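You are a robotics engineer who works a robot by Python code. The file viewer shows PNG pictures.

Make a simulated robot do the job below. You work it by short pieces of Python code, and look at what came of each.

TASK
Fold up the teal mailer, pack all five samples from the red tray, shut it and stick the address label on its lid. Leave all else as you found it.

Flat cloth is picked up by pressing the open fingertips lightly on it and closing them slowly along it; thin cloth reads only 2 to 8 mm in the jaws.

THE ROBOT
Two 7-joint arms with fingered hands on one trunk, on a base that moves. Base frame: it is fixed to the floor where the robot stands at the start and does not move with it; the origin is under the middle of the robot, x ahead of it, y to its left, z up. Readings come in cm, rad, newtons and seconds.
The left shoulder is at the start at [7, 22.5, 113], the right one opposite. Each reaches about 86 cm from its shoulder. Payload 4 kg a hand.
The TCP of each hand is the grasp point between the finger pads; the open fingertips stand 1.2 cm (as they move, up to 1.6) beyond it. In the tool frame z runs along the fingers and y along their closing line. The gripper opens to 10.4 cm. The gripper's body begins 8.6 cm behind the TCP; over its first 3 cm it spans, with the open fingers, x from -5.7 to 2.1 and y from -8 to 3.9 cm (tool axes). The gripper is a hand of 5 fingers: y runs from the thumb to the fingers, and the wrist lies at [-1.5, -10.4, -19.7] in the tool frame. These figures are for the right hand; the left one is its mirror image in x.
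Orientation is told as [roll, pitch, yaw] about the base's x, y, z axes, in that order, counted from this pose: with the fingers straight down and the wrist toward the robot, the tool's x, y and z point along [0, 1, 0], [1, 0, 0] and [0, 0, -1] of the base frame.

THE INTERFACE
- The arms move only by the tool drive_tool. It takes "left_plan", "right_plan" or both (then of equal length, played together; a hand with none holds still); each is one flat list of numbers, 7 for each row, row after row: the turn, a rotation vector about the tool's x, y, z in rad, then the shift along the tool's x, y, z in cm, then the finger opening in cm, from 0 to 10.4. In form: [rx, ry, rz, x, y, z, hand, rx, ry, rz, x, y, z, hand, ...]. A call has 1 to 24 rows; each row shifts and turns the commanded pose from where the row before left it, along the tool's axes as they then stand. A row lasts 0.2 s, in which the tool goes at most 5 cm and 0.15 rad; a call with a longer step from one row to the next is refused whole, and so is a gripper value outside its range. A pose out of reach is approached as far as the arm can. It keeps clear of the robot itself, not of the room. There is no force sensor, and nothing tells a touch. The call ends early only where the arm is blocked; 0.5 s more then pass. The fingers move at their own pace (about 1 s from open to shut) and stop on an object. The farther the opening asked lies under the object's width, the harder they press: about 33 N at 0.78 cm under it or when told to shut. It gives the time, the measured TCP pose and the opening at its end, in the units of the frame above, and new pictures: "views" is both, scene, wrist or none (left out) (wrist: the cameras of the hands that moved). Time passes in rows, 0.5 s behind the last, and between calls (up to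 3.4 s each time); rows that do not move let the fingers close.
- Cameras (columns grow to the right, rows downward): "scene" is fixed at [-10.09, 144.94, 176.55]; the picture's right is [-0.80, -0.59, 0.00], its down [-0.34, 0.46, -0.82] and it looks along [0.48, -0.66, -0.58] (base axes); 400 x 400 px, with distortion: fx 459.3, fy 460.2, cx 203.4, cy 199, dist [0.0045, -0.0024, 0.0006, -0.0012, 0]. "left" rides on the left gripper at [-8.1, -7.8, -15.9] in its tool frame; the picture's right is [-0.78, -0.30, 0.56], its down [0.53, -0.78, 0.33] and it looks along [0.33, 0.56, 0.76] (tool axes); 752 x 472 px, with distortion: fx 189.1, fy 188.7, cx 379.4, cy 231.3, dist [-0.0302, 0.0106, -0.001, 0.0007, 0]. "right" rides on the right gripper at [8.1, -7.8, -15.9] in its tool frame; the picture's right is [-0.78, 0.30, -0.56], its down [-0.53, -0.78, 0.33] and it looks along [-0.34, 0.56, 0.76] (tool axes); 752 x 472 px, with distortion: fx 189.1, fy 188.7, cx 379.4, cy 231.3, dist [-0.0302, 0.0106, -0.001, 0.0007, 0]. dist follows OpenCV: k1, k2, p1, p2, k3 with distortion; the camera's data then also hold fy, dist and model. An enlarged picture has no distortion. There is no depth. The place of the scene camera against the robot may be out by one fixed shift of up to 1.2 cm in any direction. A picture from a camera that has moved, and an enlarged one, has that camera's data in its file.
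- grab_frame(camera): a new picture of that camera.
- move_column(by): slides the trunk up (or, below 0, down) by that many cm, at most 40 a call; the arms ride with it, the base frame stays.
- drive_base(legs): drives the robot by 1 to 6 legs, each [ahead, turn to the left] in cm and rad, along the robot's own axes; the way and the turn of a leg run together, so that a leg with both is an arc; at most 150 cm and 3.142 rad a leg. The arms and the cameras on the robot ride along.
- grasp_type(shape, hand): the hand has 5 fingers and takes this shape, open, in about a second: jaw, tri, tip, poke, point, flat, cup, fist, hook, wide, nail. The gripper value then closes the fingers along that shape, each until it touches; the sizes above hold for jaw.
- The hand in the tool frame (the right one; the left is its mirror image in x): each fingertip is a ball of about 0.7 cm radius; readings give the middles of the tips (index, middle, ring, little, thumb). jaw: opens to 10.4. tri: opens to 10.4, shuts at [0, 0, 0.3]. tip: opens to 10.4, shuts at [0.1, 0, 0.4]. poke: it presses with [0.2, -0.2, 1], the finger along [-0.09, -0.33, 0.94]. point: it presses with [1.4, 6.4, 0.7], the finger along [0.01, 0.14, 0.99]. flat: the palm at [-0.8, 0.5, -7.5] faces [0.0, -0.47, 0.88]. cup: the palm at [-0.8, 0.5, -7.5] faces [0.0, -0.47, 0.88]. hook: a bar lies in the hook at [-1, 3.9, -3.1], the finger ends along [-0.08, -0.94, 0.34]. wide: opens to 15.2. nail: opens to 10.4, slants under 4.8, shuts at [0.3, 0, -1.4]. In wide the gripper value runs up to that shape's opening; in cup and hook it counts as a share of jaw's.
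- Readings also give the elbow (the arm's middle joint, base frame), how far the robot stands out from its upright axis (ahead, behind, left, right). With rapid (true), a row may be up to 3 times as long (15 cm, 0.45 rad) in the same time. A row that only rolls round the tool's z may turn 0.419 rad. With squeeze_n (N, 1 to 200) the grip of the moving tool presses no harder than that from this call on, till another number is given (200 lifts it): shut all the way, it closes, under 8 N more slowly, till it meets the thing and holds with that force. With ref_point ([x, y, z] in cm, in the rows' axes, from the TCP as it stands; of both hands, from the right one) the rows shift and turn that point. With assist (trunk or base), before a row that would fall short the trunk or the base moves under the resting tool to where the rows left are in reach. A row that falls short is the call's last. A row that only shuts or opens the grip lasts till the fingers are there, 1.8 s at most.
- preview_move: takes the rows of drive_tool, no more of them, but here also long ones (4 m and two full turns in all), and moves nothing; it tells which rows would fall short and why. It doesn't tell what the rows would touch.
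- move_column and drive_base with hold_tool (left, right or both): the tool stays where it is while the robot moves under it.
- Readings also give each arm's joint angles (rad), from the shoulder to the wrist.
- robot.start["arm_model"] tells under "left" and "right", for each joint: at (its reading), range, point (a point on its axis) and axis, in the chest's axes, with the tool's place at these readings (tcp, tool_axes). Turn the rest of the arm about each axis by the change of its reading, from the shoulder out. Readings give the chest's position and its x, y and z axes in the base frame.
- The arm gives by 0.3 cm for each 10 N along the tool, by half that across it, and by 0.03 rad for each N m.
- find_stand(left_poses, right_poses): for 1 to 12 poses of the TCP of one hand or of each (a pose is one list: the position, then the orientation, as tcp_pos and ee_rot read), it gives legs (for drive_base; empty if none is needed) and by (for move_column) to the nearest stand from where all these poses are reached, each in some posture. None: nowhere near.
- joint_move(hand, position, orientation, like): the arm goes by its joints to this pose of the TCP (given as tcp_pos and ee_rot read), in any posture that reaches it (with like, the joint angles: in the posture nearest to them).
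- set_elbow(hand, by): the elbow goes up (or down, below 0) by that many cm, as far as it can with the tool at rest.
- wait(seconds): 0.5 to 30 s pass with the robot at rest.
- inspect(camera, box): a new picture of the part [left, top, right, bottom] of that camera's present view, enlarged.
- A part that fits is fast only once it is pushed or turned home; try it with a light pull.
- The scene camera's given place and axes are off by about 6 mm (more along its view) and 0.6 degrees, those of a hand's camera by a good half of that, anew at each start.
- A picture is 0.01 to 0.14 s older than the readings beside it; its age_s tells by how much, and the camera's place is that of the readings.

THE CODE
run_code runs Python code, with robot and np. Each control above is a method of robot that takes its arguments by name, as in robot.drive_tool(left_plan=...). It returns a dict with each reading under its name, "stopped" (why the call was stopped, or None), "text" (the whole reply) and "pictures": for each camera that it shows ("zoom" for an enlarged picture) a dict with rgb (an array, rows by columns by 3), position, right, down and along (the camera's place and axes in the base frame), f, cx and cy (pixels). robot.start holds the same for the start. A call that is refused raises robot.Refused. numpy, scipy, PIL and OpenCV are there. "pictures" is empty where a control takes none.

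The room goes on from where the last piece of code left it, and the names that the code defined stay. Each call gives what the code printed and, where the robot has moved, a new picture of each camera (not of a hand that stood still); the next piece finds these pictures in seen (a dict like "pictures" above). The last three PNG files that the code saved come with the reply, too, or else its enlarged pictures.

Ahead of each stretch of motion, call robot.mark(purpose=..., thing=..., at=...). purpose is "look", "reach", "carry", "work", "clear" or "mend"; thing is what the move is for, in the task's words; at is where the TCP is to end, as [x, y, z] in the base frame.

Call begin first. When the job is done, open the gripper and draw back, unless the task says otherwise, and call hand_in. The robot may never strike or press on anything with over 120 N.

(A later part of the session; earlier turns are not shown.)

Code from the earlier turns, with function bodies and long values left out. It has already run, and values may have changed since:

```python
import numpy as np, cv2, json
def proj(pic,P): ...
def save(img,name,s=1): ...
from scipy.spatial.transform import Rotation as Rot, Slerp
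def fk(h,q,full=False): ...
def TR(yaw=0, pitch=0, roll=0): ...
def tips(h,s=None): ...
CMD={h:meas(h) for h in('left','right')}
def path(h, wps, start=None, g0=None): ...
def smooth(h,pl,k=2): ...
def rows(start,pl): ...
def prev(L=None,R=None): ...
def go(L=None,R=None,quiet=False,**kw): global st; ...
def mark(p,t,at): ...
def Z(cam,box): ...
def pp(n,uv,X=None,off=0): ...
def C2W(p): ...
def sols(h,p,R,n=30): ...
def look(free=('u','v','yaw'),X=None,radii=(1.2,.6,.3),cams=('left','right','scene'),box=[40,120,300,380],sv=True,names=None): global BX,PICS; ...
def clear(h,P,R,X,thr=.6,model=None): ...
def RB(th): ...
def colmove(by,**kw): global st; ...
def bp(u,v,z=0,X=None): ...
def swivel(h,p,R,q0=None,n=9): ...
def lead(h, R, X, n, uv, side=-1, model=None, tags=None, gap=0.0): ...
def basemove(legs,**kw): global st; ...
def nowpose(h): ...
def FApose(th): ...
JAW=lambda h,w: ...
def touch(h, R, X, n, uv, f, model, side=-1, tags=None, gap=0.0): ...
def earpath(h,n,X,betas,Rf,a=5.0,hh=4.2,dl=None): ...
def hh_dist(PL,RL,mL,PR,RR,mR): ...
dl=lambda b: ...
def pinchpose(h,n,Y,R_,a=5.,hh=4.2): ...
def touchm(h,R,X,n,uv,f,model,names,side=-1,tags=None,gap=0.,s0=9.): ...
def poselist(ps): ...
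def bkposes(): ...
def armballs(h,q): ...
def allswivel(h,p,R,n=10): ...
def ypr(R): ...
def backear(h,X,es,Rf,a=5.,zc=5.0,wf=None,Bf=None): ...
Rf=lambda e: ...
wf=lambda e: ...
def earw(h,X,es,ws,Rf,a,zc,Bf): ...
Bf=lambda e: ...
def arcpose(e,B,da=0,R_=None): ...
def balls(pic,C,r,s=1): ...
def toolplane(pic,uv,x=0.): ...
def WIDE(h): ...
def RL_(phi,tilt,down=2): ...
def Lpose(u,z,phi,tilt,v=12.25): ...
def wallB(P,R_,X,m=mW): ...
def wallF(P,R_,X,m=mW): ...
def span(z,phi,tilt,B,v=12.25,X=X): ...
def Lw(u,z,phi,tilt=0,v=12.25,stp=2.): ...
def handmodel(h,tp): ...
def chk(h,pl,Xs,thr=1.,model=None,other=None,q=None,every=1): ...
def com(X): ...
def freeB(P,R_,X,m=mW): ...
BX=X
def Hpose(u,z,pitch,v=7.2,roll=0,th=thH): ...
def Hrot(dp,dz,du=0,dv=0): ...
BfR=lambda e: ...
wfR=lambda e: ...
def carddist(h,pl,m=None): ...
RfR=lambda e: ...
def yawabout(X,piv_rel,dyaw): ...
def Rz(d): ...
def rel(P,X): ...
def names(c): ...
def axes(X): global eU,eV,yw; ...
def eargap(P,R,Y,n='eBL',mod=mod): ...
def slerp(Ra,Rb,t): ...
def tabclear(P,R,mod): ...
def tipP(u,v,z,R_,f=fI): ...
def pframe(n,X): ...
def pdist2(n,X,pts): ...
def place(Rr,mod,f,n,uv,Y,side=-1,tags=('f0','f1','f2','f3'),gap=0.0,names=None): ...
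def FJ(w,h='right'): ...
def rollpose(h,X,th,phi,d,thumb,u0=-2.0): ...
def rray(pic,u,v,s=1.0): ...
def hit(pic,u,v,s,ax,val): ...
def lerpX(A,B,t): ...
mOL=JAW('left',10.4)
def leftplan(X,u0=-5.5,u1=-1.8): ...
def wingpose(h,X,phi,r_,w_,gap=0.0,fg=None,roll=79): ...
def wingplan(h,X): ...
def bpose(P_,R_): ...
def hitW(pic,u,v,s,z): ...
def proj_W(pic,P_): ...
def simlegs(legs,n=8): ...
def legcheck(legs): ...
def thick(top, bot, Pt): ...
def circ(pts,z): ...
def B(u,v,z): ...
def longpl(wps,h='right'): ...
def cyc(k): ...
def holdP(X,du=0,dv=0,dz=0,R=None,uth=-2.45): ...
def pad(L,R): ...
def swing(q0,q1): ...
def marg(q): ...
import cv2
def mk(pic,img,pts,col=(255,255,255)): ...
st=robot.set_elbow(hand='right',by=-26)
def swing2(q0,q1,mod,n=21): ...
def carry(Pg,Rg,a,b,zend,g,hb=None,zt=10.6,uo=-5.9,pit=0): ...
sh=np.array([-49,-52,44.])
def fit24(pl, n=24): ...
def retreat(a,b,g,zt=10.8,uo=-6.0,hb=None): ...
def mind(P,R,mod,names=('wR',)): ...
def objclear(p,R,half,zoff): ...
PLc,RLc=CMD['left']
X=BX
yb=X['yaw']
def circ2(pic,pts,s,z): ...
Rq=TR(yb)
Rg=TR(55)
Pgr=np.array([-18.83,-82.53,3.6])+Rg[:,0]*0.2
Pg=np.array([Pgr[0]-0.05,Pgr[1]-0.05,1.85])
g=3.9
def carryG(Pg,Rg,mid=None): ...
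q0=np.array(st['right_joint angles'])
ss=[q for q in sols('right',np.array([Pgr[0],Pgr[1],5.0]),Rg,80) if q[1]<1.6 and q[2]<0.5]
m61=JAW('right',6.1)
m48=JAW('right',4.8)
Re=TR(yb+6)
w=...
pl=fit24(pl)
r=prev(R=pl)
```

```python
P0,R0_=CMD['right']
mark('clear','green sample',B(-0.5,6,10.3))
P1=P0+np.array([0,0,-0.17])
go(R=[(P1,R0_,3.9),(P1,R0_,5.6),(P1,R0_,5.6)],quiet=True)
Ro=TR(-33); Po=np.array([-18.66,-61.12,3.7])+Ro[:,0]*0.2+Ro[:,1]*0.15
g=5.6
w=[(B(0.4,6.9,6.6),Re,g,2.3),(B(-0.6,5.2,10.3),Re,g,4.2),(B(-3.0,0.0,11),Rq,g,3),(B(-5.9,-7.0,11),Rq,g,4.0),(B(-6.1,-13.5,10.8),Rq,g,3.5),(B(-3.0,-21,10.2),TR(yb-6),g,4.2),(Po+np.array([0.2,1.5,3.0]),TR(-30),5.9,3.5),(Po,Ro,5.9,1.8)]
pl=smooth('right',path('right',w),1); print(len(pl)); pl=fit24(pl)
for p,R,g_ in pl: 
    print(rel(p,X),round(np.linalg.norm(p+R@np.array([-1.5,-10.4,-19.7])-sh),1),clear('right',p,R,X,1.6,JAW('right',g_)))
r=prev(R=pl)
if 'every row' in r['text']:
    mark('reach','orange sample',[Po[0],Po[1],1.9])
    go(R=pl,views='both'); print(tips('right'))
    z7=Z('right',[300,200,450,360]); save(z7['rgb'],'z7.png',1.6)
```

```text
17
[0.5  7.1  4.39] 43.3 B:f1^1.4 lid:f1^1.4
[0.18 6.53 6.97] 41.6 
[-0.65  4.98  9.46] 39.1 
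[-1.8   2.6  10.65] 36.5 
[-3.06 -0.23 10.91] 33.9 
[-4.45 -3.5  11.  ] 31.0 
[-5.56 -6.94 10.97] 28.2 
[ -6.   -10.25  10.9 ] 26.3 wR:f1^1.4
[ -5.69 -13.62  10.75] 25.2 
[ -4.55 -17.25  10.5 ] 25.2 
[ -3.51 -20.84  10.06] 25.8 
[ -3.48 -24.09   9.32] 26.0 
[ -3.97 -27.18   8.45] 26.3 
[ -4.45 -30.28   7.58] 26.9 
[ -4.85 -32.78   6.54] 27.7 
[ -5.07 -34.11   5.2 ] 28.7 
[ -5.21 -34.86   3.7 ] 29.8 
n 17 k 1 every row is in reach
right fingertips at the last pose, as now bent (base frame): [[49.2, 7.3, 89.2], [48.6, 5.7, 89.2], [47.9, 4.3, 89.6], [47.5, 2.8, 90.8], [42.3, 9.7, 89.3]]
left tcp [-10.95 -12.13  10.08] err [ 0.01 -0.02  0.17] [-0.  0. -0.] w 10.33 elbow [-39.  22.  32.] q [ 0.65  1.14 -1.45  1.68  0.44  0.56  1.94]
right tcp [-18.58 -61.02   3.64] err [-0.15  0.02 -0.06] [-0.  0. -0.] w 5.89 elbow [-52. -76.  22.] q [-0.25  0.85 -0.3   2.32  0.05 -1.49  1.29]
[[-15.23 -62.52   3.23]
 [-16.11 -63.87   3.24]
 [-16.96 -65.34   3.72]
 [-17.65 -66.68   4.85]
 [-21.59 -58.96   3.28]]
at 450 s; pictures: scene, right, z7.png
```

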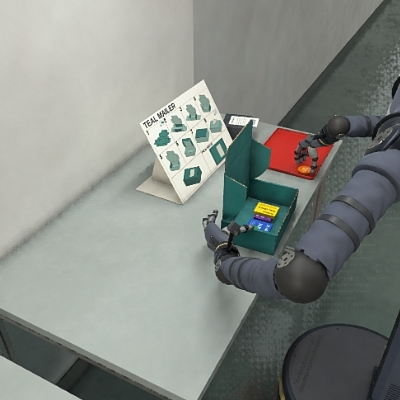

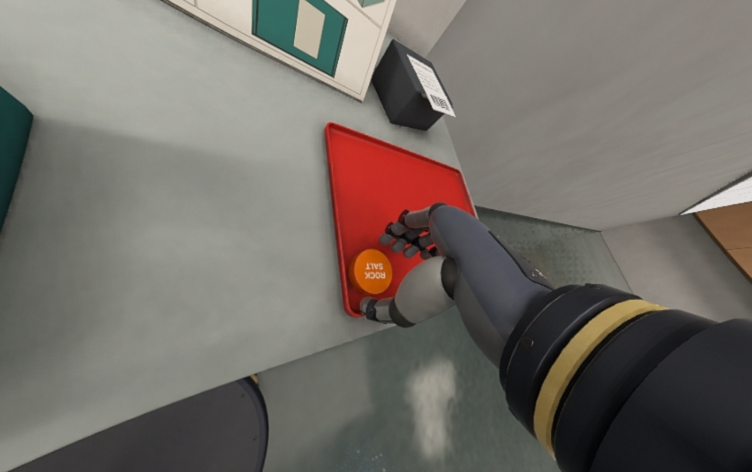

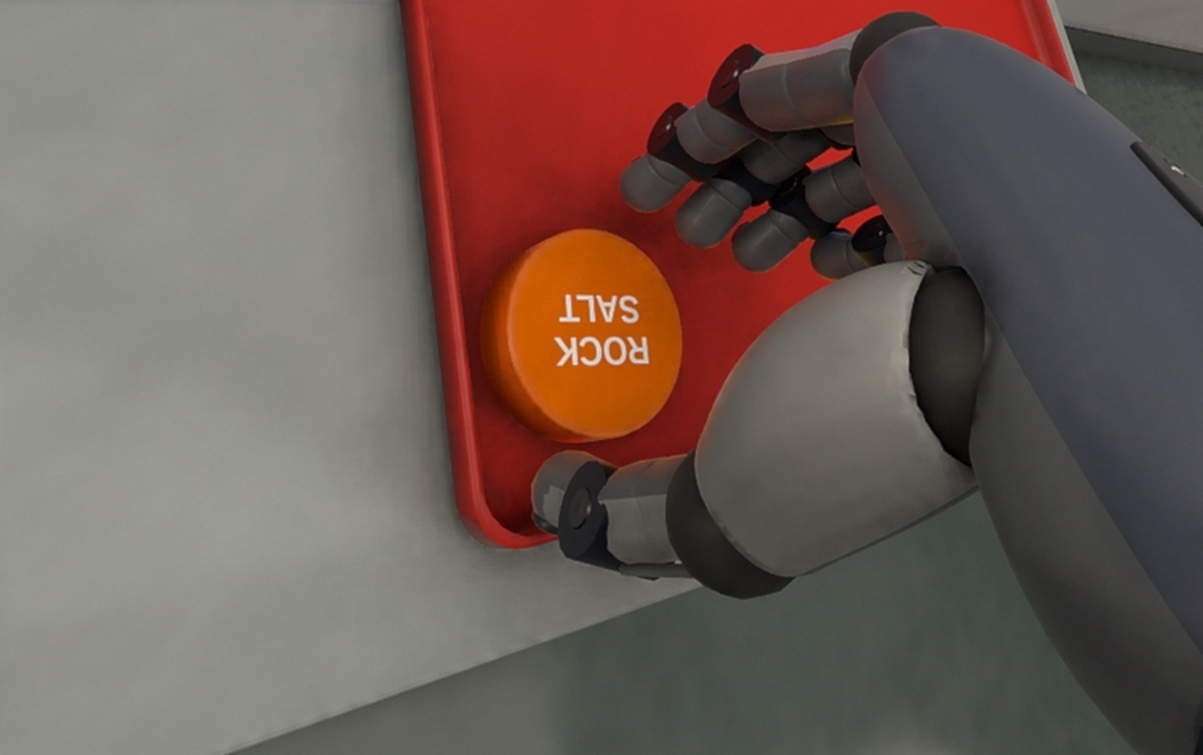

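```python
Pg=np.array([Po[0]+0.13,Po[1]-0.12,1.88]); g=3.9
mark('reach','orange sample',Pg)
pl=path('right',[(Pg,Ro,5.9,0.55)])+[(Pg,Ro,5.9),(Pg,Ro,3.9),(Pg,Ro,3.9)]
go(R=pl,squeeze_n=9,views='wrist'); print(tips('right'))
w=[(Pg+np.array([0.1,0,2.6]),Ro,g,1.4),(B(-2.8,-21,10.2),TR(yb-6),g,4.0),(B(-5.9,-13.5,10.8),Rq,g,4.1),(B(-5.7,-6.8,10.8),Rq,g,3.4),(B(-3.0,-0.5,10.8),Rq,g,3.6),(B(-1.2,2.2,8.8),Rq,g,3.4),(B(-1.1,2.3,3.5),Rq,g,2.0),(B(-1.1,2.3,2.35),Rq,g,0.6)]
pl=smooth('right',path('right',w),1); print(len(pl)); pl=fit24(pl)
for p,R,g_ in pl[4:]: 
    print(rel(p,X),round(np.linalg.norm(p+R@np.array([-1.5,-10.4,-19.7])-sh),1),clear('right',p,R,X,1.6,m48),objclear(p,R,(2.5,2.5),1.35))
r=prev(R=pl)
```

```text
left tcp [-10.96 -12.12  10.08] err [-0.   -0.02  0.17] [-0.  0. -0.] w 10.33 elbow [-39.  22.  32.] q [ 0.65  1.14 -1.45  1.68  0.44  0.56  1.94]
right tcp [-18.32 -61.15   1.8 ] err [-0.02  0.   -0.08] [-0.  0. -0.] w 4.32 elbow [-52. -76.  21.] q [-0.26  0.83 -0.32  2.26  0.02 -1.44  1.3 ]
[[-15.56 -62.27   1.38]
 [-16.51 -63.67   1.56]
 [-17.73 -64.73   1.74]
 [-18.54 -66.05   3.04]
 [-20.75 -59.54   1.41]]
19
[ -3.35 -24.5    8.77] 26.5  {}
[ -3.32 -20.94   9.92] 26.0  {}
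[ -4.35 -17.25  10.5 ] 25.4  {}
[ -5.49 -13.6   10.73] 25.4  {'F': 1.6, 'oR': 1.6, 'iR': 1.6}
[ -5.8  -10.15  10.8 ] 26.5 wR:f1^1.4 {'F': 1.7, 'oR': 1.6, 'iR': 1.6}
[-5.39 -6.85 10.8 ] 28.5  {'F': 1.7}
[-4.35 -3.65 10.8 ] 31.1  {}
[-3.11 -0.95 10.55] 33.7  {}
[-2.1   0.85  9.8 ] 35.8  {}
[-1.42  1.87  8.61] 37.4  {}
[-1.17  2.23  7.03] 38.5  {}
[-1.13  2.27  5.27] 39.3  {}
[-1.11  2.29  3.8 ] 40.1  {}
[-1.1   2.3   2.92] 40.6 base:f0^1.4 table:f0 1.5 {}
[-1.1   2.3   2.35] 40.9 base:f0^0.8 table:f0 1.0 {}
n 19 k 1 every row is in reach
right fingertips at the last pose, as now bent (base frame): [[44.6, 46.5, 87.8], [45.0, 44.9, 87.9], [44.8, 43.2, 88.2], [45.2, 41.8, 89.4], [39.0, 44.7, 87.9]]
at 453 s; pictures: scene, right
```

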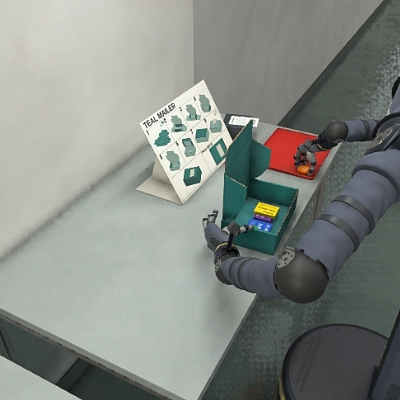

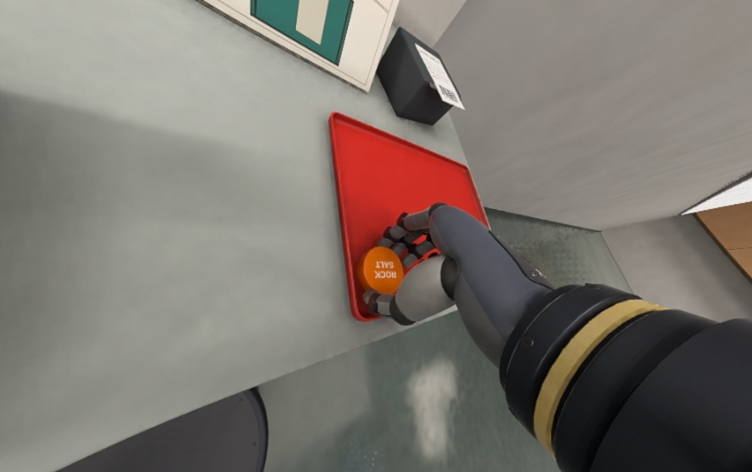

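```python
zd1=Z('right',[360,15,490,135]); save(zd1['rgb'],'zd1.png',2)
mark('carry','orange sample',pl[-1][0])
go(R=pl,views='both'); print([rel(t,X) for t in tips('right')])
```

```text
left tcp [-11.   -12.11  10.1 ] err [-0.04 -0.01  0.19] [0.   0.   0.01] w 10.33 elbow [-39.  22.  32.] q [ 0.65  1.14 -1.45  1.68  0.44  0.57  1.93]
right tcp [-16.35 -23.62   2.5 ] err [-0.01  0.09  0.15] [ 0.  0. -0.] w 4.21 elbow [-38. -53.  13.] q [ 0.3   0.09 -1.09  1.9  -0.25 -1.63  1.01]
[array([1.82, 2.94, 2.08]), array([1.87, 1.15, 2.22]), array([ 1.19, -0.29,  2.59]), array([ 1.38, -1.85,  3.74]), array([-4.02,  2.42,  2.11])]
at 457 s; pictures: scene, right, zd1.png
```

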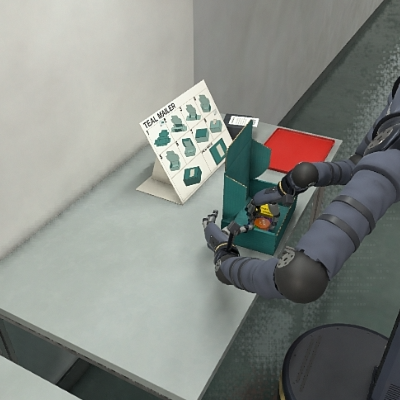

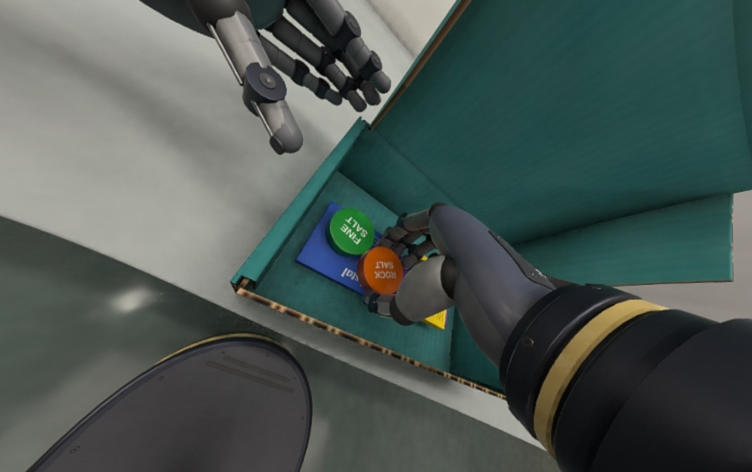

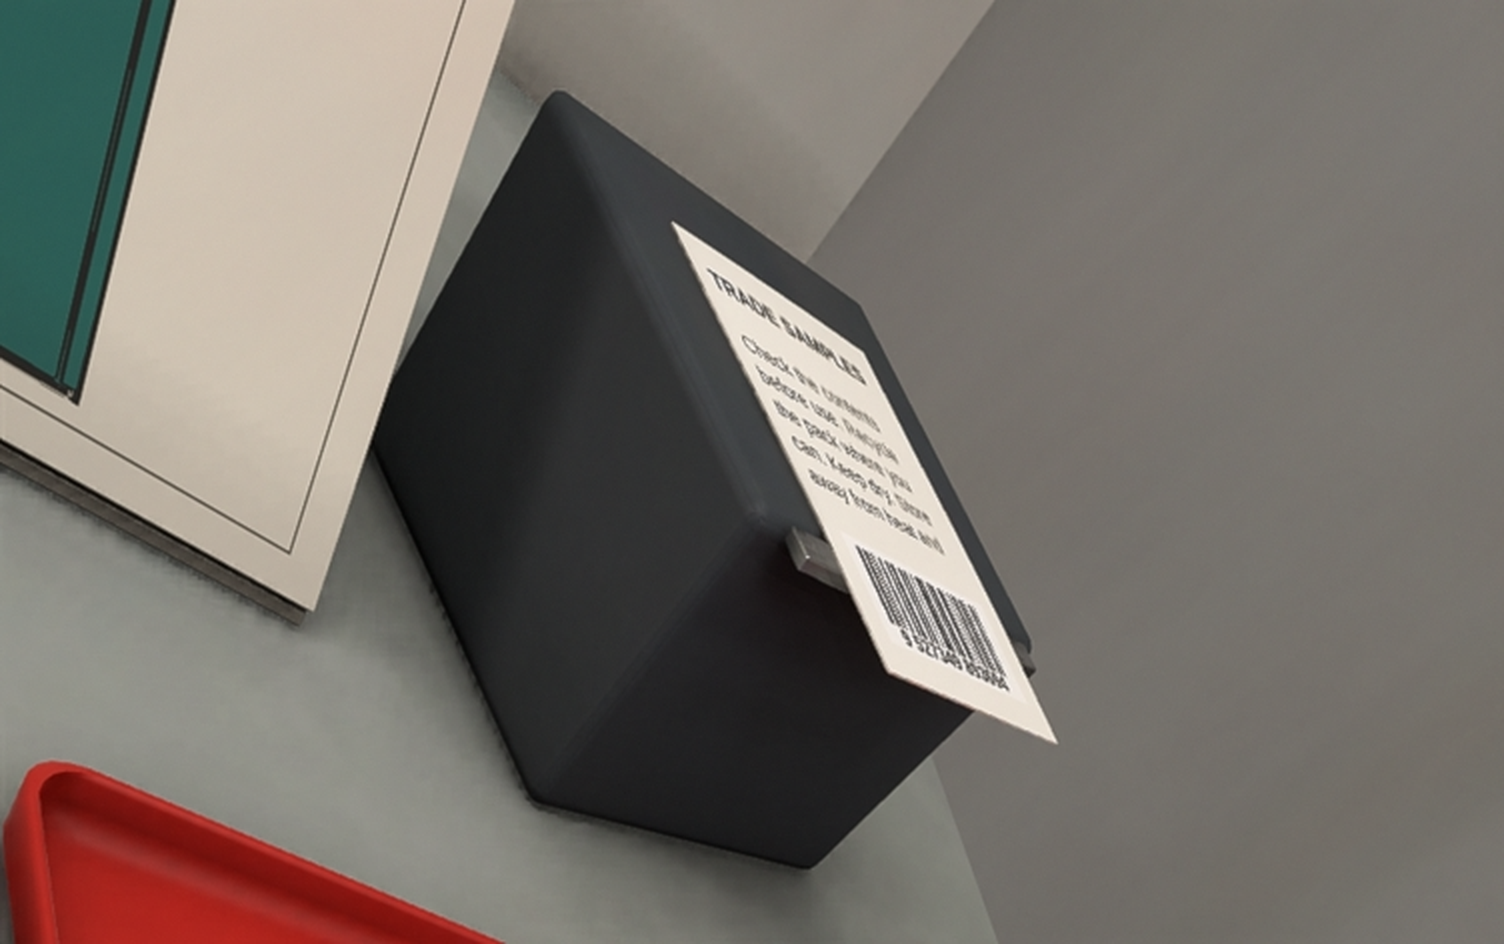

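```python
X2=look(free=('u','v','yaw','oL','oR','wL','wR','lid','B','F'),box=[190,100,340,270],sv=False)
X=BX; yb=X['yaw']
z8=Z('right',[215,40,415,300]); img=cv2.resize(z8['rgb'],None,fx=2,fy=2,interpolation=cv2.INTER_CUBIC)
def dot(pic,img,P,s,r=None,col=(255,255,0)):
    for p in np.atleast_2d(P):
        uv=(proj(pic,p)[0]+0.5)*s-0.5
        rr=2 if r is None else int(round(r/((p-pic['position'])@pic['along'])*pic['f']*s))
        cv2.circle(img,(int(round(uv[0])),int(round(uv[1]))),rr,col,1)
dot(z8,img,tips('left'),2,0.72)
dot(z8,img,[pp('sL',(u,20.108),X)+[0,0,0.14] for u in np.linspace(-7.9,7.9,9)],2,None,(255,0,0))
dot(z8,img,[pp('sL',(u,20.664),X)+[0,0,0.14] for u in np.linspace(-7.9,7.9,9)],2,None,(255,0,255))
save(img,'z8.png')
z9=Z('left',[290,180,520,430]); img=cv2.resize(z9['rgb'],None,fx=2,fy=2,interpolation=cv2.INTER_CUBIC)
dot(z9,img,tips('left'),2,0.72)
dot(z9,img,[pp('sL',(u,20.108),X)+[0,0,0.14] for u in np.linspace(-7.9,7.9,9)],2,None,(255,0,0))
dot(z9,img,[pp('sL',(u,20.664),X)+[0,0,0.14] for u in np.linspace(-7.9,7.9,9)],2,None,(255,0,255))
save(img,'z9.png')
print([rel(t,X) for t in tips('left')])
```

```text
{'u': (-15.01, ''), 'v': (-25.83, ''), 'yaw': (3.19, ''), 'oL': (92.0, 41), 'oR': (88.03, 30), 'wL': (93.15, 56), 'wR': (87.83, 62), 'lid': (1.66, 105), 'B': (89.01, 21), 'F': (87.95, 82)} med 0.059
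[array([10.28, 12.15, 10.66]), array([10.58, 12.53,  8.96]), array([10.81, 13.18,  7.38]), array([10.61, 15.33,  6.23]), array([-1.2 , 14.12, 10.04])]
at 457 s; pictures: z8.png, z9.png
```

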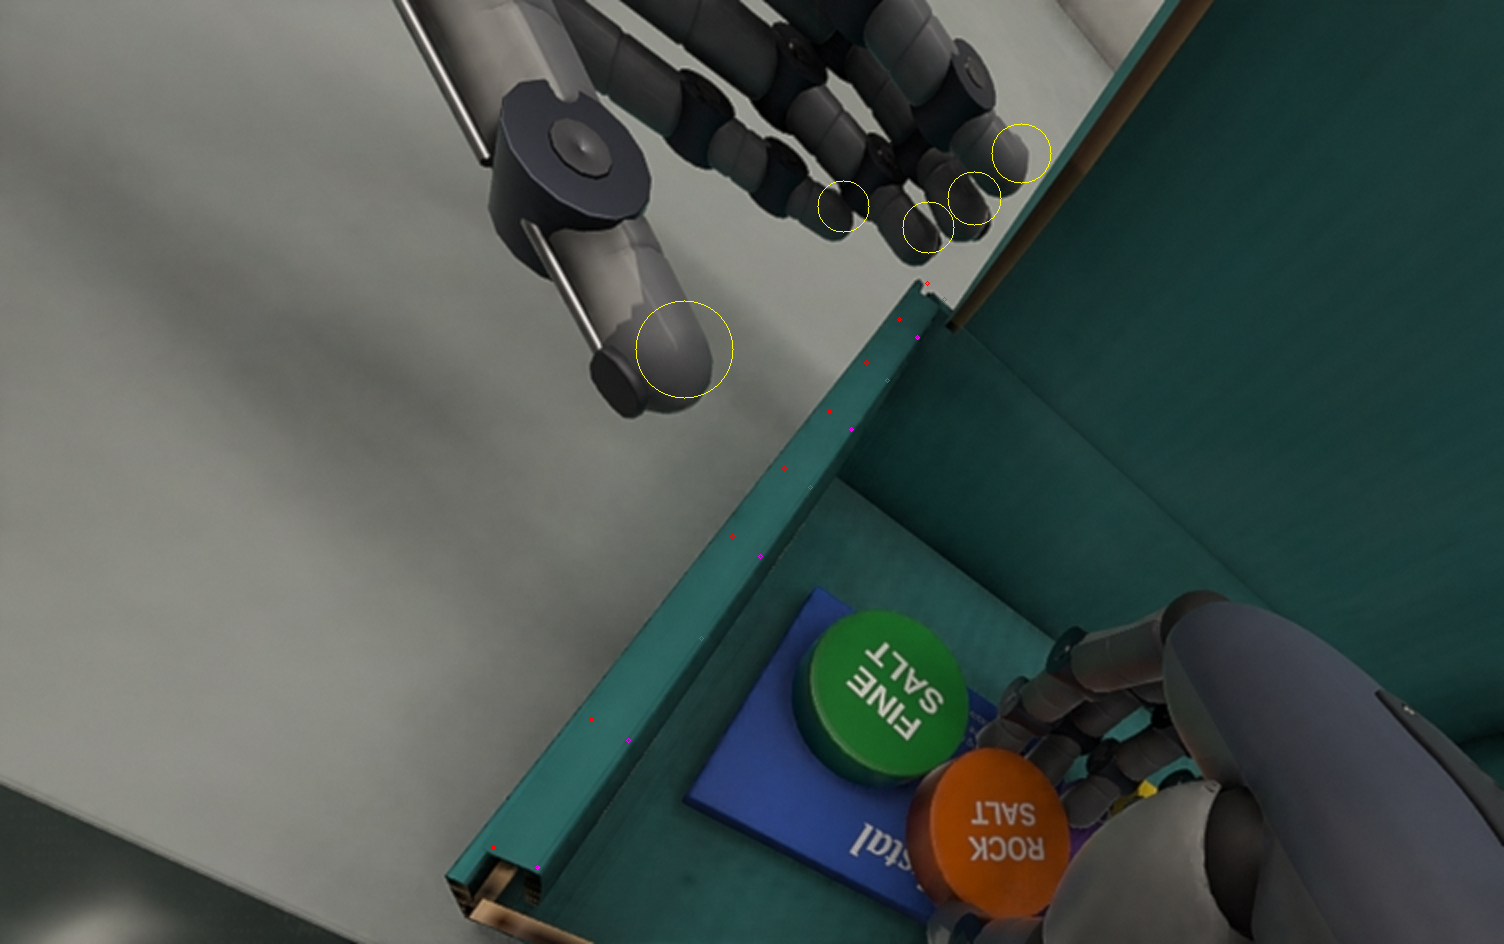

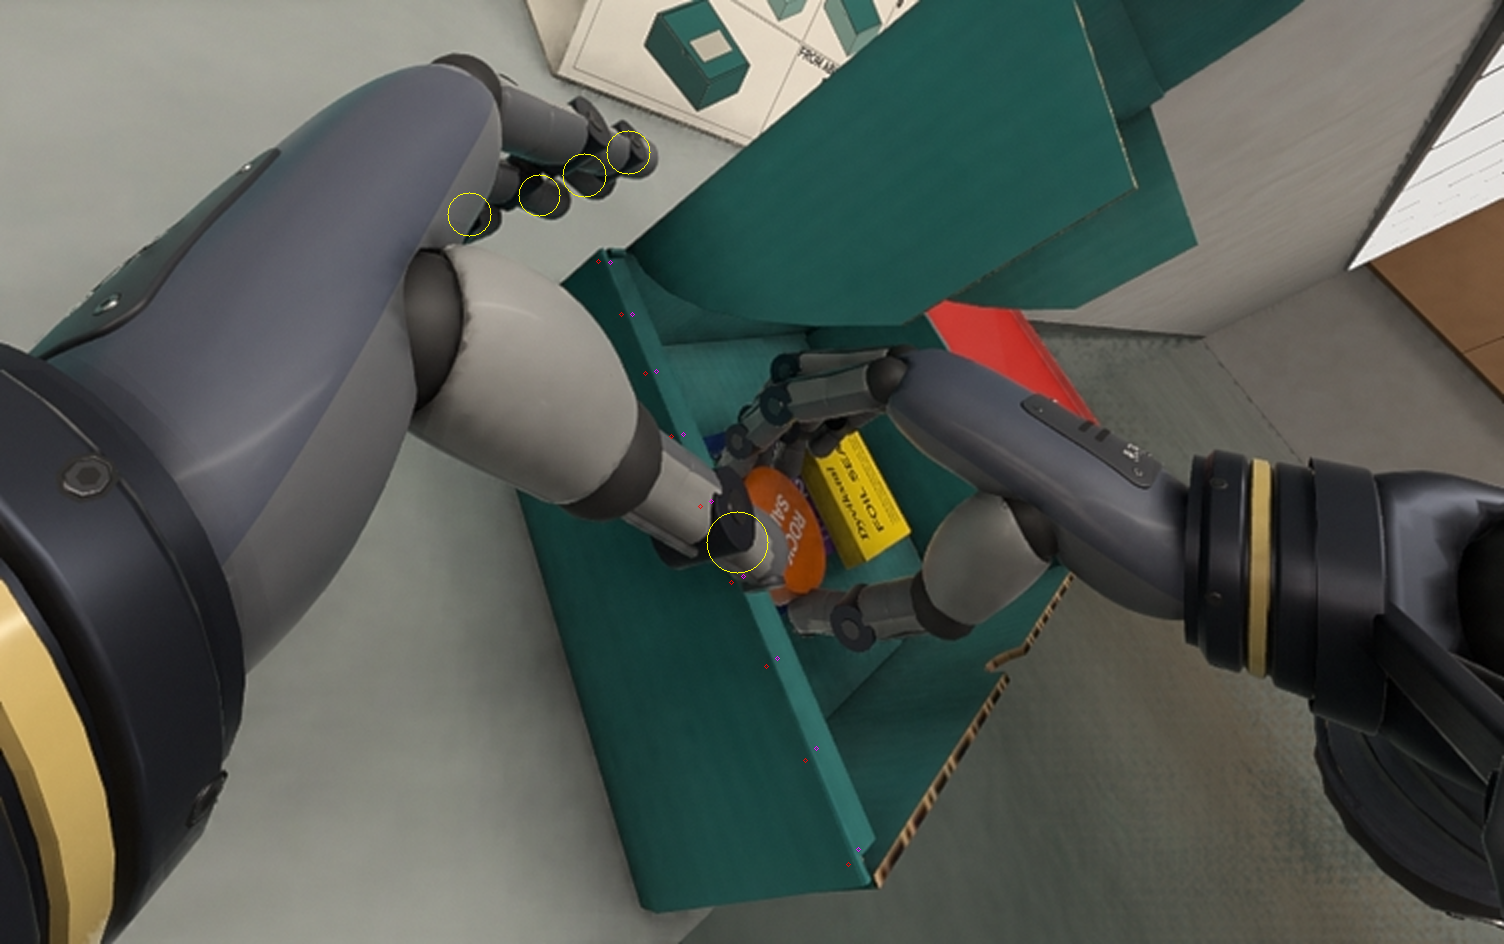

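```python
X=dict(BX); X.update(oR=91.0,F=88.6,B=88.3,lid=2.4); 
tl=np.array(st['left_fingertips']); print(tl)
mL=handmodel('left',tl)
RH2=TR(yb-25,-8,-79)
def holdP(uth,vth,zth): return np.array(bp(uth,vth,zth,X),float)-RH2@tl[4]
Ph=holdP(-1.3,12.45,8.62)
for t in tl: print(rel(Ph+RH2@t,X))
print(clear('left',Ph,RH2,X,1.2,mL), 'low',((Ph+mL[0]@RH2.T)[:,2]-mL[1]).min())
print(rel(pp('B',(15.61,0),X),X),rel(pp('B',(13.6,0),X),X))
Pa=holdP(-0.9,12.5,9.2)
plL=smooth('left',path('left',[(holdP(-0.3,13.0,9.7),RH2,10.4,1.2),(Pa,RH2,10.4,0.5)]),1)
for p,R,g_ in plL: print(rel(p,X),clear('left',p,R,X,1.0,mL))
r=prev(L=plL)
```

```text
[[-0.67  5.64  0.42]
 [ 1.08  5.89  0.34]
 [ 2.76  6.03 -0.03]
 [ 4.29  5.53 -1.87]
 [ 0.04 -6.    0.22]]
[8.31 5.85 8.97]
[8.7  6.08 7.26]
[9.16 6.6  5.68]
[9.85 8.65 4.54]
[-1.3  12.45  8.62]
B:f1v-0.6 lid:f0^-0.7 eFL:thv1.1 oL:thv0.0 sL:thv0.0 iL:th^0.2 wL:f0^0.5 low 3.8030024057083436
[ 8.33 -0.    7.69] [ 8.27 -0.    5.68]
[ 4.82 12.59  9.84] 
[ 4.83 11.7   9.77] lid:f0v0.8 wL:f0v1.0
[ 4.84 10.81  9.69] B:f1v0.9 lid:f0v0.5
[ 4.78 10.08  9.58] B:f1v0.6 lid:f0v0.2
[4.55 9.67 9.37] B:f1v0.2 lid:f0v-0.2 oL:thv0.9 sL:thv0.9
[4.25 9.42 9.12] B:f1v-0.2 lid:f0v-0.5 oL:thv0.6 sL:thv0.6 iL:th^0.7 wL:f0^0.8
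n 6 k 1 every row is in reach
left fingertips at the last pose, as now bent (base frame): [[50.7, 51.1, 95.4], [51.1, 51.3, 93.8], [51.4, 52.0, 92.2], [51.6, 54.1, 91.1], [40.0, 55.5, 95.2]]
at 457 s; pictures: scene
```

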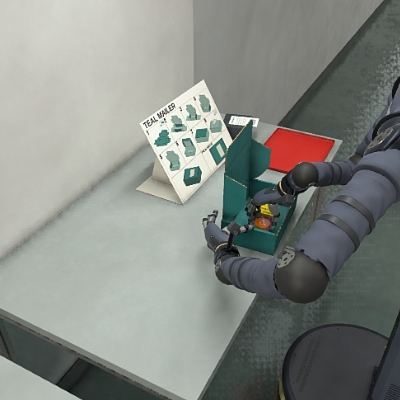

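```python
RH2=Rz(yb-25)@Rot.from_rotvec([0,np.radians(9),0]).as_matrix()@TR(0,0,-79)
def holdP(uth,vth,zth): return np.array(bp(uth,vth,zth,X),float)-RH2@tl[4]
Ph=holdP(-0.95,12.45,8.62)
for t in tl: print(rel(Ph+RH2@t,X))
print(clear('left',Ph,RH2,X,1.2,mL), 'low',((Ph+mL[0]@RH2.T)[:,2]-mL[1]).min())
Pa=holdP(-0.6,12.5,9.2)
plL=smooth('left',path('left',[(holdP(-0.1,13.0,9.7),RH2,10.4,1.0),(Pa,RH2,10.4,0.5)]),1)
for p,R,g_ in plL: print(rel(p,X),clear('left',p,R,X,1.0,mL))
r=prev(L=plL)
```

```text
[9.42 7.25 7.45]
[9.58 7.63 5.73]
[9.77 8.29 4.15]
[10.05 10.48  3.09]
[-0.95 12.45  8.62]
B:f0v0.3 lid:f0v0.3 oL:thv0.0 sL:thv0.0 iL:th^0.2 wL:f0^0.9 low 2.3525705367856222
[ 4.95 12.78  9.64] 
[ 5.09 12.08  9.38] 
[ 5.23 11.38  9.11] 
[ 5.27 10.79  8.85] 
[ 5.12 10.43  8.59] B:f1v0.9 lid:f0v0.9 oL:thv0.9 sL:thv0.9
[ 4.87 10.18  8.34] B:f0v0.6 lid:f0v0.6 oL:thv0.6 sL:thv0.6 iL:th^0.7
n 6 k 1 every row is in reach
left fingertips at the last pose, as now bent (base frame): [[51.5, 52.7, 93.9], [51.6, 53.0, 92.2], [51.6, 53.7, 90.6], [51.4, 55.9, 89.7], [40.3, 55.5, 95.2]]
at 457 s; pictures: scene
```

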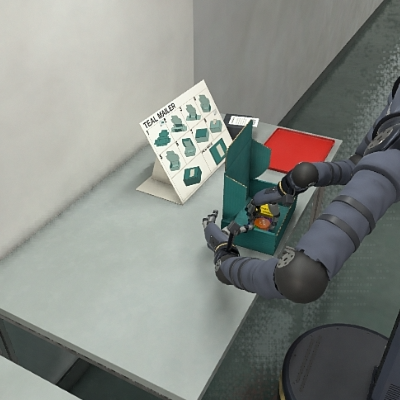

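```python
RH2=Rz(yb-25)@Rot.from_rotvec([0,np.radians(11),0]).as_matrix()@TR(0,0,-79)
Pa=holdP(-0.6,12.55,9.15)
plL=smooth('left',path('left',[(holdP(-0.1,13.0,9.7),RH2,10.4,1.0),(Pa,RH2,10.4,0.5)]),1)
print([rel(Pa+RH2@t,X) for t in tl],clear('left',Pa,RH2,X,1.0,mL))
P0,R0_=CMD['right']
mark('reach','teal mailer',holdP(-0.95,12.45,8.6))
go(L=plL,R=[(P0,R0_,5.6)]*2,views='wrist')
def chk(box8=[215,40,415,300]):
    z8=Z('right',box8); img=cv2.resize(z8['rgb'],None,fx=2,fy=2,interpolation=cv2.INTER_CUBIC)
    dot(z8,img,tips('left'),2,0.72)
    dot(z8,img,[pp('sL',(u,20.108),X)+[0,0,0.14] for u in np.linspace(-7.9,7.9,9)],2,None,(255,0,0))
    dot(z8,img,[pp('sL',(u,20.664),X)+[0,0,0.14] for u in np.linspace(-7.9,7.9,9)],2,None,(255,0,255))
    save(img,'z8.png')
chk([250,90,420,250])
print([rel(t,X) for t in tips('left')])
```

```text
[array([9.73, 7.37, 7.58]), array([9.83, 7.77, 5.86]), array([9.97, 8.46, 4.28]), array([10.22, 10.67,  3.25]), array([-0.6 , 12.55,  9.15])] B:f0v0.6 lid:f0v0.6 oL:thv0.6 sL:thv0.6 iL:th^0.7
left tcp [-10.77 -15.28   8.04] err [-0.02  0.06 -0.04] [0. 0. 0.] w 10.33 elbow [-33.  20.  32.] q [ 0.98  0.98 -1.76  1.49  0.09  0.71  2.43]
right tcp [-16.29 -23.56   2.44] err [0.05 0.15 0.09] [ 0. -0. -0.] w 5.67 elbow [-38. -53.  13.] q [ 0.3   0.09 -1.09  1.9  -0.26 -1.63  1.02]
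[array([9.72, 7.45, 7.52]), array([9.82, 7.86, 5.81]), array([9.96, 8.55, 4.23]), array([10.19, 10.76,  3.2 ]), array([-0.63, 12.59,  9.11])]
at 458 s; pictures: scene, right, left, z8.png
```

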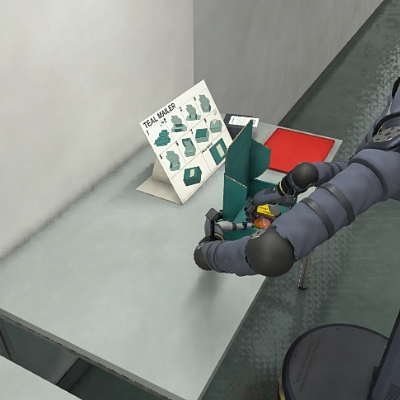

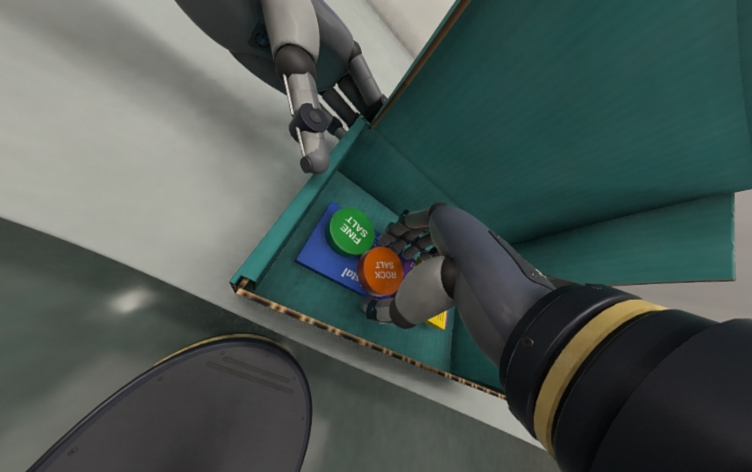

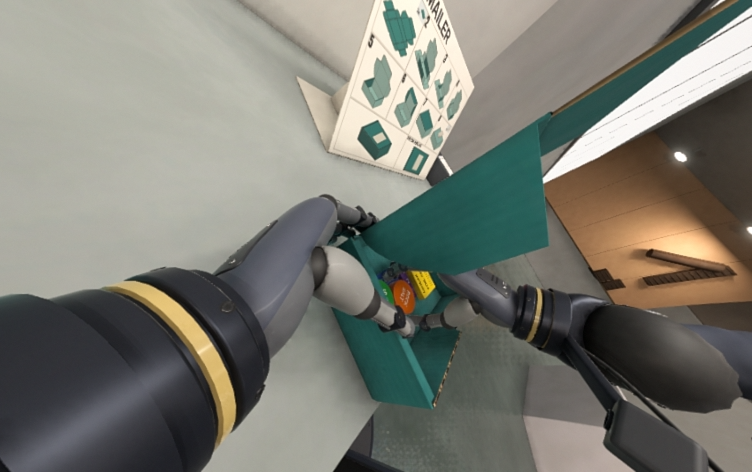

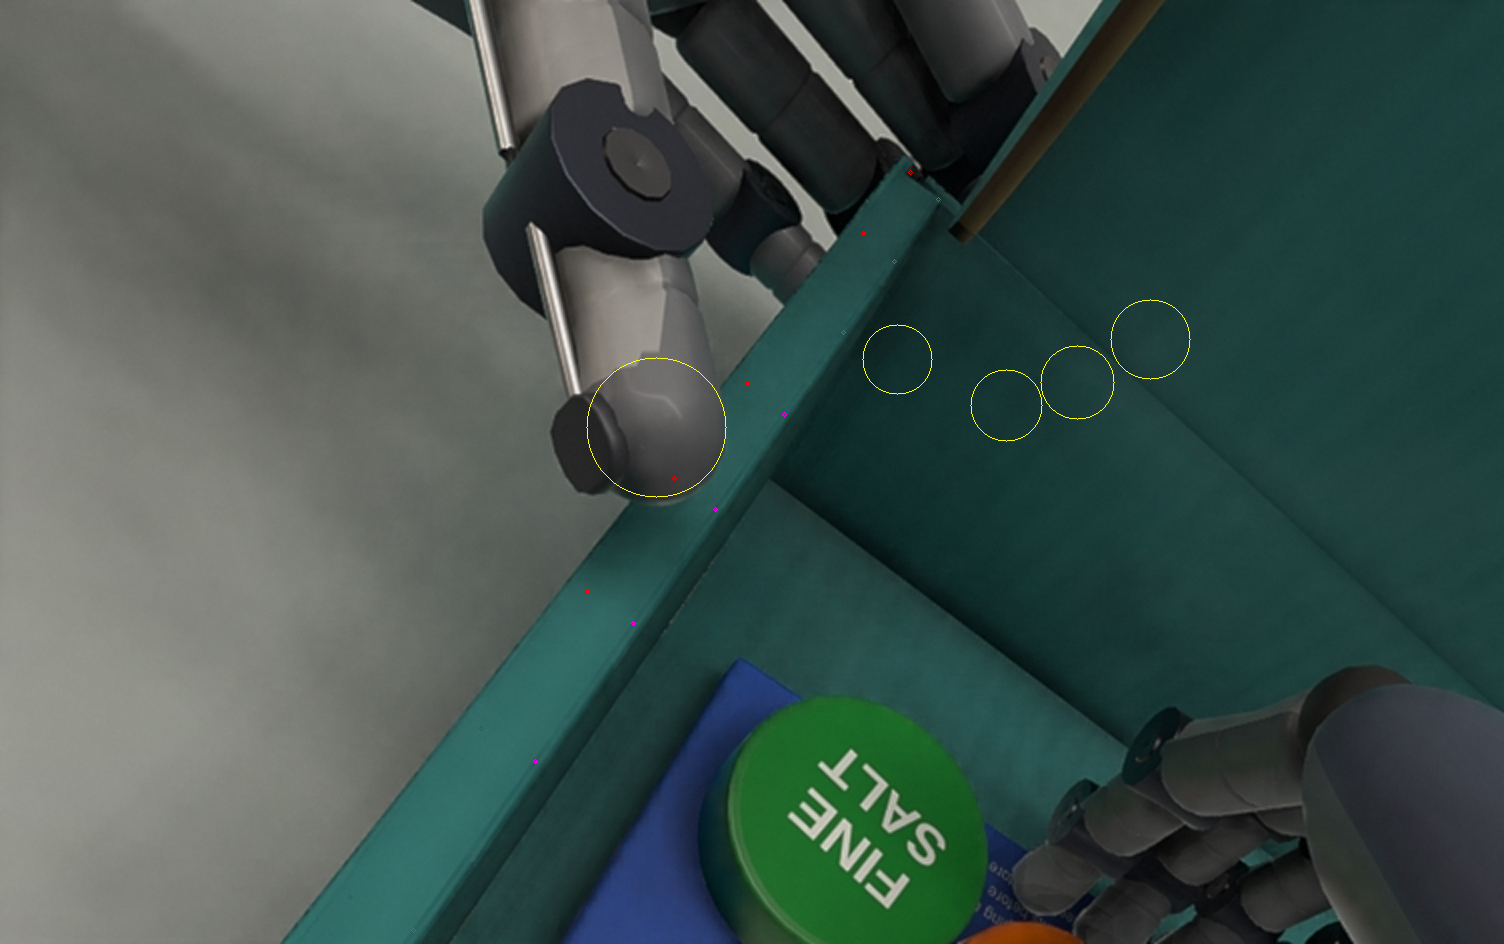

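```python
L1,L2=15.89,6.83; VP=5.0; WC=7.0
mC=JAW('right',WC); thC=np.array([0.0,-4.3,0.3]); 
print(mC[0][[10,21,32,43,55]])
def Hinge(X): r=rel(pp('B',(15.61,0),X),X); return np.array([r[0],r[2]])
def geom(lam,tau,X):
    H=Hinge(X); l=np.radians(lam); a=np.radians(lam-tau)
    C=H+L1*np.array([-np.cos(l),np.sin(l)]); d2=np.array([-np.cos(a),np.sin(a)]); n2=np.array([np.sin(a),np.cos(a)])
    return H,C,d2,n2
def XS(lam,tau,X):
    Y=dict(X); Y['lid']=180-lam-X['B']; Y['tuck']=tau; return Y
def thumbpose(lam,tau,d,pit,X,gap=0,V=None):
    H,C,d2,n2=geom(lam,tau,X); c=C+d*d2+n2*(0.86+gap)
    R=TR(X['yaw'],pit); return np.array(bp(c[0],VP if V is None else V,c[1],X),float)-R@thC,R
def ride(alpha,X):
    f=rel(pp('F',(-15.61,5),X),X); E=np.array([f[0]-0.14,f[2]])
    for lam in np.arange(0,30,0.05):
        H,C,d2,n2=geom(lam,lam+alpha,X)
        if (E-C)@n2<=-0.14: return lam,(E-C)@d2
    return None
for a in (0,15,30,45,50,55,60,65,68,70): print(a,ride(a,X))
Y=XS(27,103,X); print(rel(pp('tuck',(38.33,0),Y),X),rel(pp('tuck',(31.5,0),Y),X),geom(27,103,X))
seq=[(89.3,0,5.2,10,0.9),(89.3,0,5.2,10,0),(72,0,5.2,10,0),(55,0,5.2,10,0),(30,0,5.2,12,0),(10,0,5.1,15,0),(1,0,5,16,0),(1.4,16,5,20,0),(2.2,32,5,25,0),(3.5,48,5,30,0),(5,58,5,33,0),(12,71,5,33,0),(20,85,4.9,31,0),(26,96,4.8,29,0),(28,104,4.8,28,0),(22,104,4.8,28,0),(20,103,4.8,28,0)]
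wp=[]
for lam,tau,d,pit,gap in seq:
    p,R=thumbpose(lam,tau,d,pit,X,gap); Y=XS(lam,tau,X); wp.append((p,R,WC))
    print(lam,tau,rel(p+R@thC,X),'tip',rel(pp('tuck',(38.33,0),Y),X)[[0,2]],clear('right',p,R,Y,1.3,mC))
Rq=TR(yb)
asc=[(B(-1.3,2.6,9),Rq,5.8,2.4),(B(-1.2,4,20),TR(yb,6),WC,4),(B(0.5,5,30.5),TR(yb,10),WC,4),(B(6,5,33.6),TR(yb,10),WC,3.5),(B(12.5,5,33.2),TR(yb,10),WC,3.5),(wp[0][0],wp[0][1],WC,2.0)]
pl=smooth('right',path('right',asc),1); print(len(pl))
Y=XS(89.3,0,X)
for p,R,g_ in pl: print(rel(p,X),clear('right',p,R,Y,1.8,mC))
r=prev(R=[(w_[0],w_[1],WC) for w_ in asc]+wp[1:])
```

```text
[[ 0.61  4.07  0.59]
 [-1.1   4.04  0.57]
 [-2.74  4.18  0.23]
 [-4.24  4.15 -1.18]
 [-0.02 -4.3   0.5 ]]
0 (np.float64(0.55), np.float64(0.8626154480113737))
15 (np.float64(1.4000000000000001), np.float64(0.9373025245407398))
30 (np.float64(2.45), np.float64(1.0980894139373456))
45 (np.float64(4.0), np.float64(1.419840524283336))
50 (np.float64(4.75), np.float64(1.596251502930305))
55 (np.float64(5.75), np.float64(1.843423077531299))
60 (np.float64(7.2), np.float64(2.2173982201102262))
65 (np.float64(9.65), np.float64(2.8723718697564506))
68 (np.float64(12.55), np.float64(3.6654511516537855))
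70 (np.float64(18.2), np.float64(5.229365471552709))
[-7.48 -0.    8.28] [-5.83 -0.   14.9 ] (array([8.33, 7.69]), array([-5.83, 14.91]), array([-0.24, -0.97]), array([-0.97,  0.24]))
89.3 0 [ 9.83  5.   28.8 ] tip [ 8.05 30.41] tuck:thv0.9
89.3 0 [ 8.93  5.   28.79] tip [ 8.05 30.41] tuck:thv-0.0
72 0 [ 2.63  5.   28.02] tip [ 1.3 29.3] tuck:thv0.0
55 0 [-3.07  5.   25.46] tip [-4.71 26.3 ] tuck:thv-0.0
30 0 [-9.51  5.   18.98] tip [-11.35  19.05] tuck:thv-0.1
10 0 [-12.2    5.    12.19] tip [-14.05  11.64] tuck:thv-0.1
1 0 [-12.55   5.     8.92] tip [-14.39   8.09] tuck:thv-0.1
1.4 16 [-12.61   5.     7.65] tip [-14.17   6.36] tuck:thv-0.1
2.2 32 [-12.32   5.     6.57] tip [-13.48   4.91] lid:f0v0.9 tuck:thv-0.1
3.5 48 [-11.7    5.     5.77] tip [-12.41   3.88] lid:f0v0.5 tuck:thv-0.1
5 58 [-11.2   5.    5.6] tip [-11.61   3.62] lid:f0v0.4 tuck:thv-0.1
12 71 [-10.53   5.     7.15] tip [-10.73   5.14] lid:f1v0.5 tuck:thv-0.1
20 85 [-9.46  5.    9.05] tip [-9.49  6.94] F:thv0.8 lid:f1v0.7 tuck:thv-0.1
26 96 [-8.41  5.   10.44] tip [-8.29  8.24] lid:f1v1.0 tuck:thv-0.1
28 104 [-7.7  5.  10.7] tip [-7.36  8.52] lid:f1v1.1 tuck:thv-0.1
22 104 [-7.93  5.    9.01] tip [-7.36  6.88] F:th^0.4 lid:f1v0.6 tuck:thv-0.1
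20 103 [-8.04  5.    8.47] tip [-7.44  6.35] F:th^-0.1 lid:f1v0.4 tuck:thv-0.1
15
[-1.24  2.33  4.57] 
[-1.27  2.47  6.78] 
[-1.28  2.68  9.36] 
[-1.27  3.07 12.67] 
[-1.23  3.53 16.33] 
[-1.07  3.97 19.96] 
[-0.63  4.33 23.5 ] 
[-0.07  4.67 27.  ] 
[ 1.05  4.92 30.01] tuck:f1^1.5
[ 3.25  5.   32.05] tuck:f0^1.1
[ 6.12  5.   33.16] 
[ 9.25  5.   33.4 ] 
[11.88  5.   32.83] tuck:th^0.4
[13.26  5.   31.52] tuck:thv0.3
[14.01  5.   29.85] tuck:thv0.9
n 22 k 1 right hand would fall short: row 11, 12, 13, 14, 15, 16, 17, 18, 19, 20, 21, 22 (row 11: the arm would meet the robot's body; short by 1.7 cm and 0.017 rad; another posture of the arm reaches the last pose; with assist the robot looks for a place from which the rows are in reach)
right fingertips at the last pose, as now bent (base frame): [[41.4, 48.7, 98.0], [41.5, 47.0, 97.9], [41.9, 45.4, 98.4], [41.8, 43.9, 99.5], [35.1, 46.7, 94.7]]
at 458 s; pictures: scene
```

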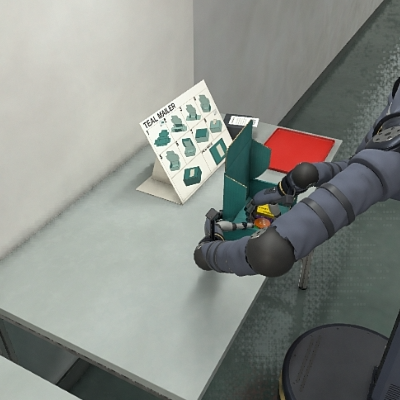

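```python
def closeseq(hd=0,V=5.0,X=X):
    out=[]
    for lam,tau,d,pit,gap in seq:
        H,C,d2,n2=geom(lam,tau,X); c=C+d*d2+n2*(0.86+gap)
        R=Rot.from_rotvec(np.array([-np.sin(np.radians(yb)),np.cos(np.radians(yb)),0])*np.radians(-pit)).as_matrix()@TR(yb+hd)
        out.append((np.array(bp(c[0],V,c[1],X),float)-R@thC,R,WC))
    return out
print(np.abs(closeseq()[5][1]-TR(yb,15)).max())
for sft in (6,9,12):
    for hd in (0,20):
        s=np.array([sft,0,0.]); cs=closeseq(hd)
        plx=[(p+s,R,g_) for p,R,g_ in [(w_[0],w_[1],WC) for w_ in asc[:-1]]+cs]
        print(sft,hd,end=' '); kw={'right_plan':rows(CMD['right'],plx)}; r=robot.preview_move(**kw); print(r['text'].split('\n')[0][:330])
print(st['text'][-900:])
```

```text
1.1102230246251565e-16
6 0 every row is in reach
6 20 every row is in reach
9 0 every row is in reach
9 20 every row is in reach
12 0 every row is in reach
12 20 every row is in reach
, 5.89, 0.34], [2.76, 6.03, -0.03], [4.29, 5.53, -1.87], [0.04, -6.0, 0.22]]
left_joint angles: [0.983, 0.976, -1.761, 1.489, 0.093, 0.712, 2.428]
left_elbow: [18.93, 85.53, 118.24]
right_tcp_pos: [41.89, 45.52, 88.36]
right_ee_rot: [0.001, -0.002, 0.214]
right_gripper_width: 5.67
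right_shape: jaw
right_fingertips: [[0.49, 3.73, 0.44], [-1.05, 3.4, 0.37], [-2.7, 3.57, 0.07], [-4.13, 3.79, -1.22], [-0.03, -3.81, 0.31]]
right_joint angles: [0.297, 0.094, -1.093, 1.902, -0.255, -1.628, 1.018]
right_elbow: [25.0, 12.9, 98.66]
left joints allow a turn about the tool's z of: [1.396, -0.524]
right joints allow a turn about the tool's z of: [0.524, -4.363]
trunk travel left (down, up): [-79.4, 14.6]
robot x, y, heading: [3.68, 33.64, 0.168]
stands out: [53.4, 27.0, 55.7, 31.0]
chest position: [3.82, 33.65, 129.9]
chest axes: [[0.9862, 0.1656, 0.0002], [-0.1656, 0.9862, 0.0], [-0.0002, 0.0, 1.0]]
at 458 s; pictures: scene
```

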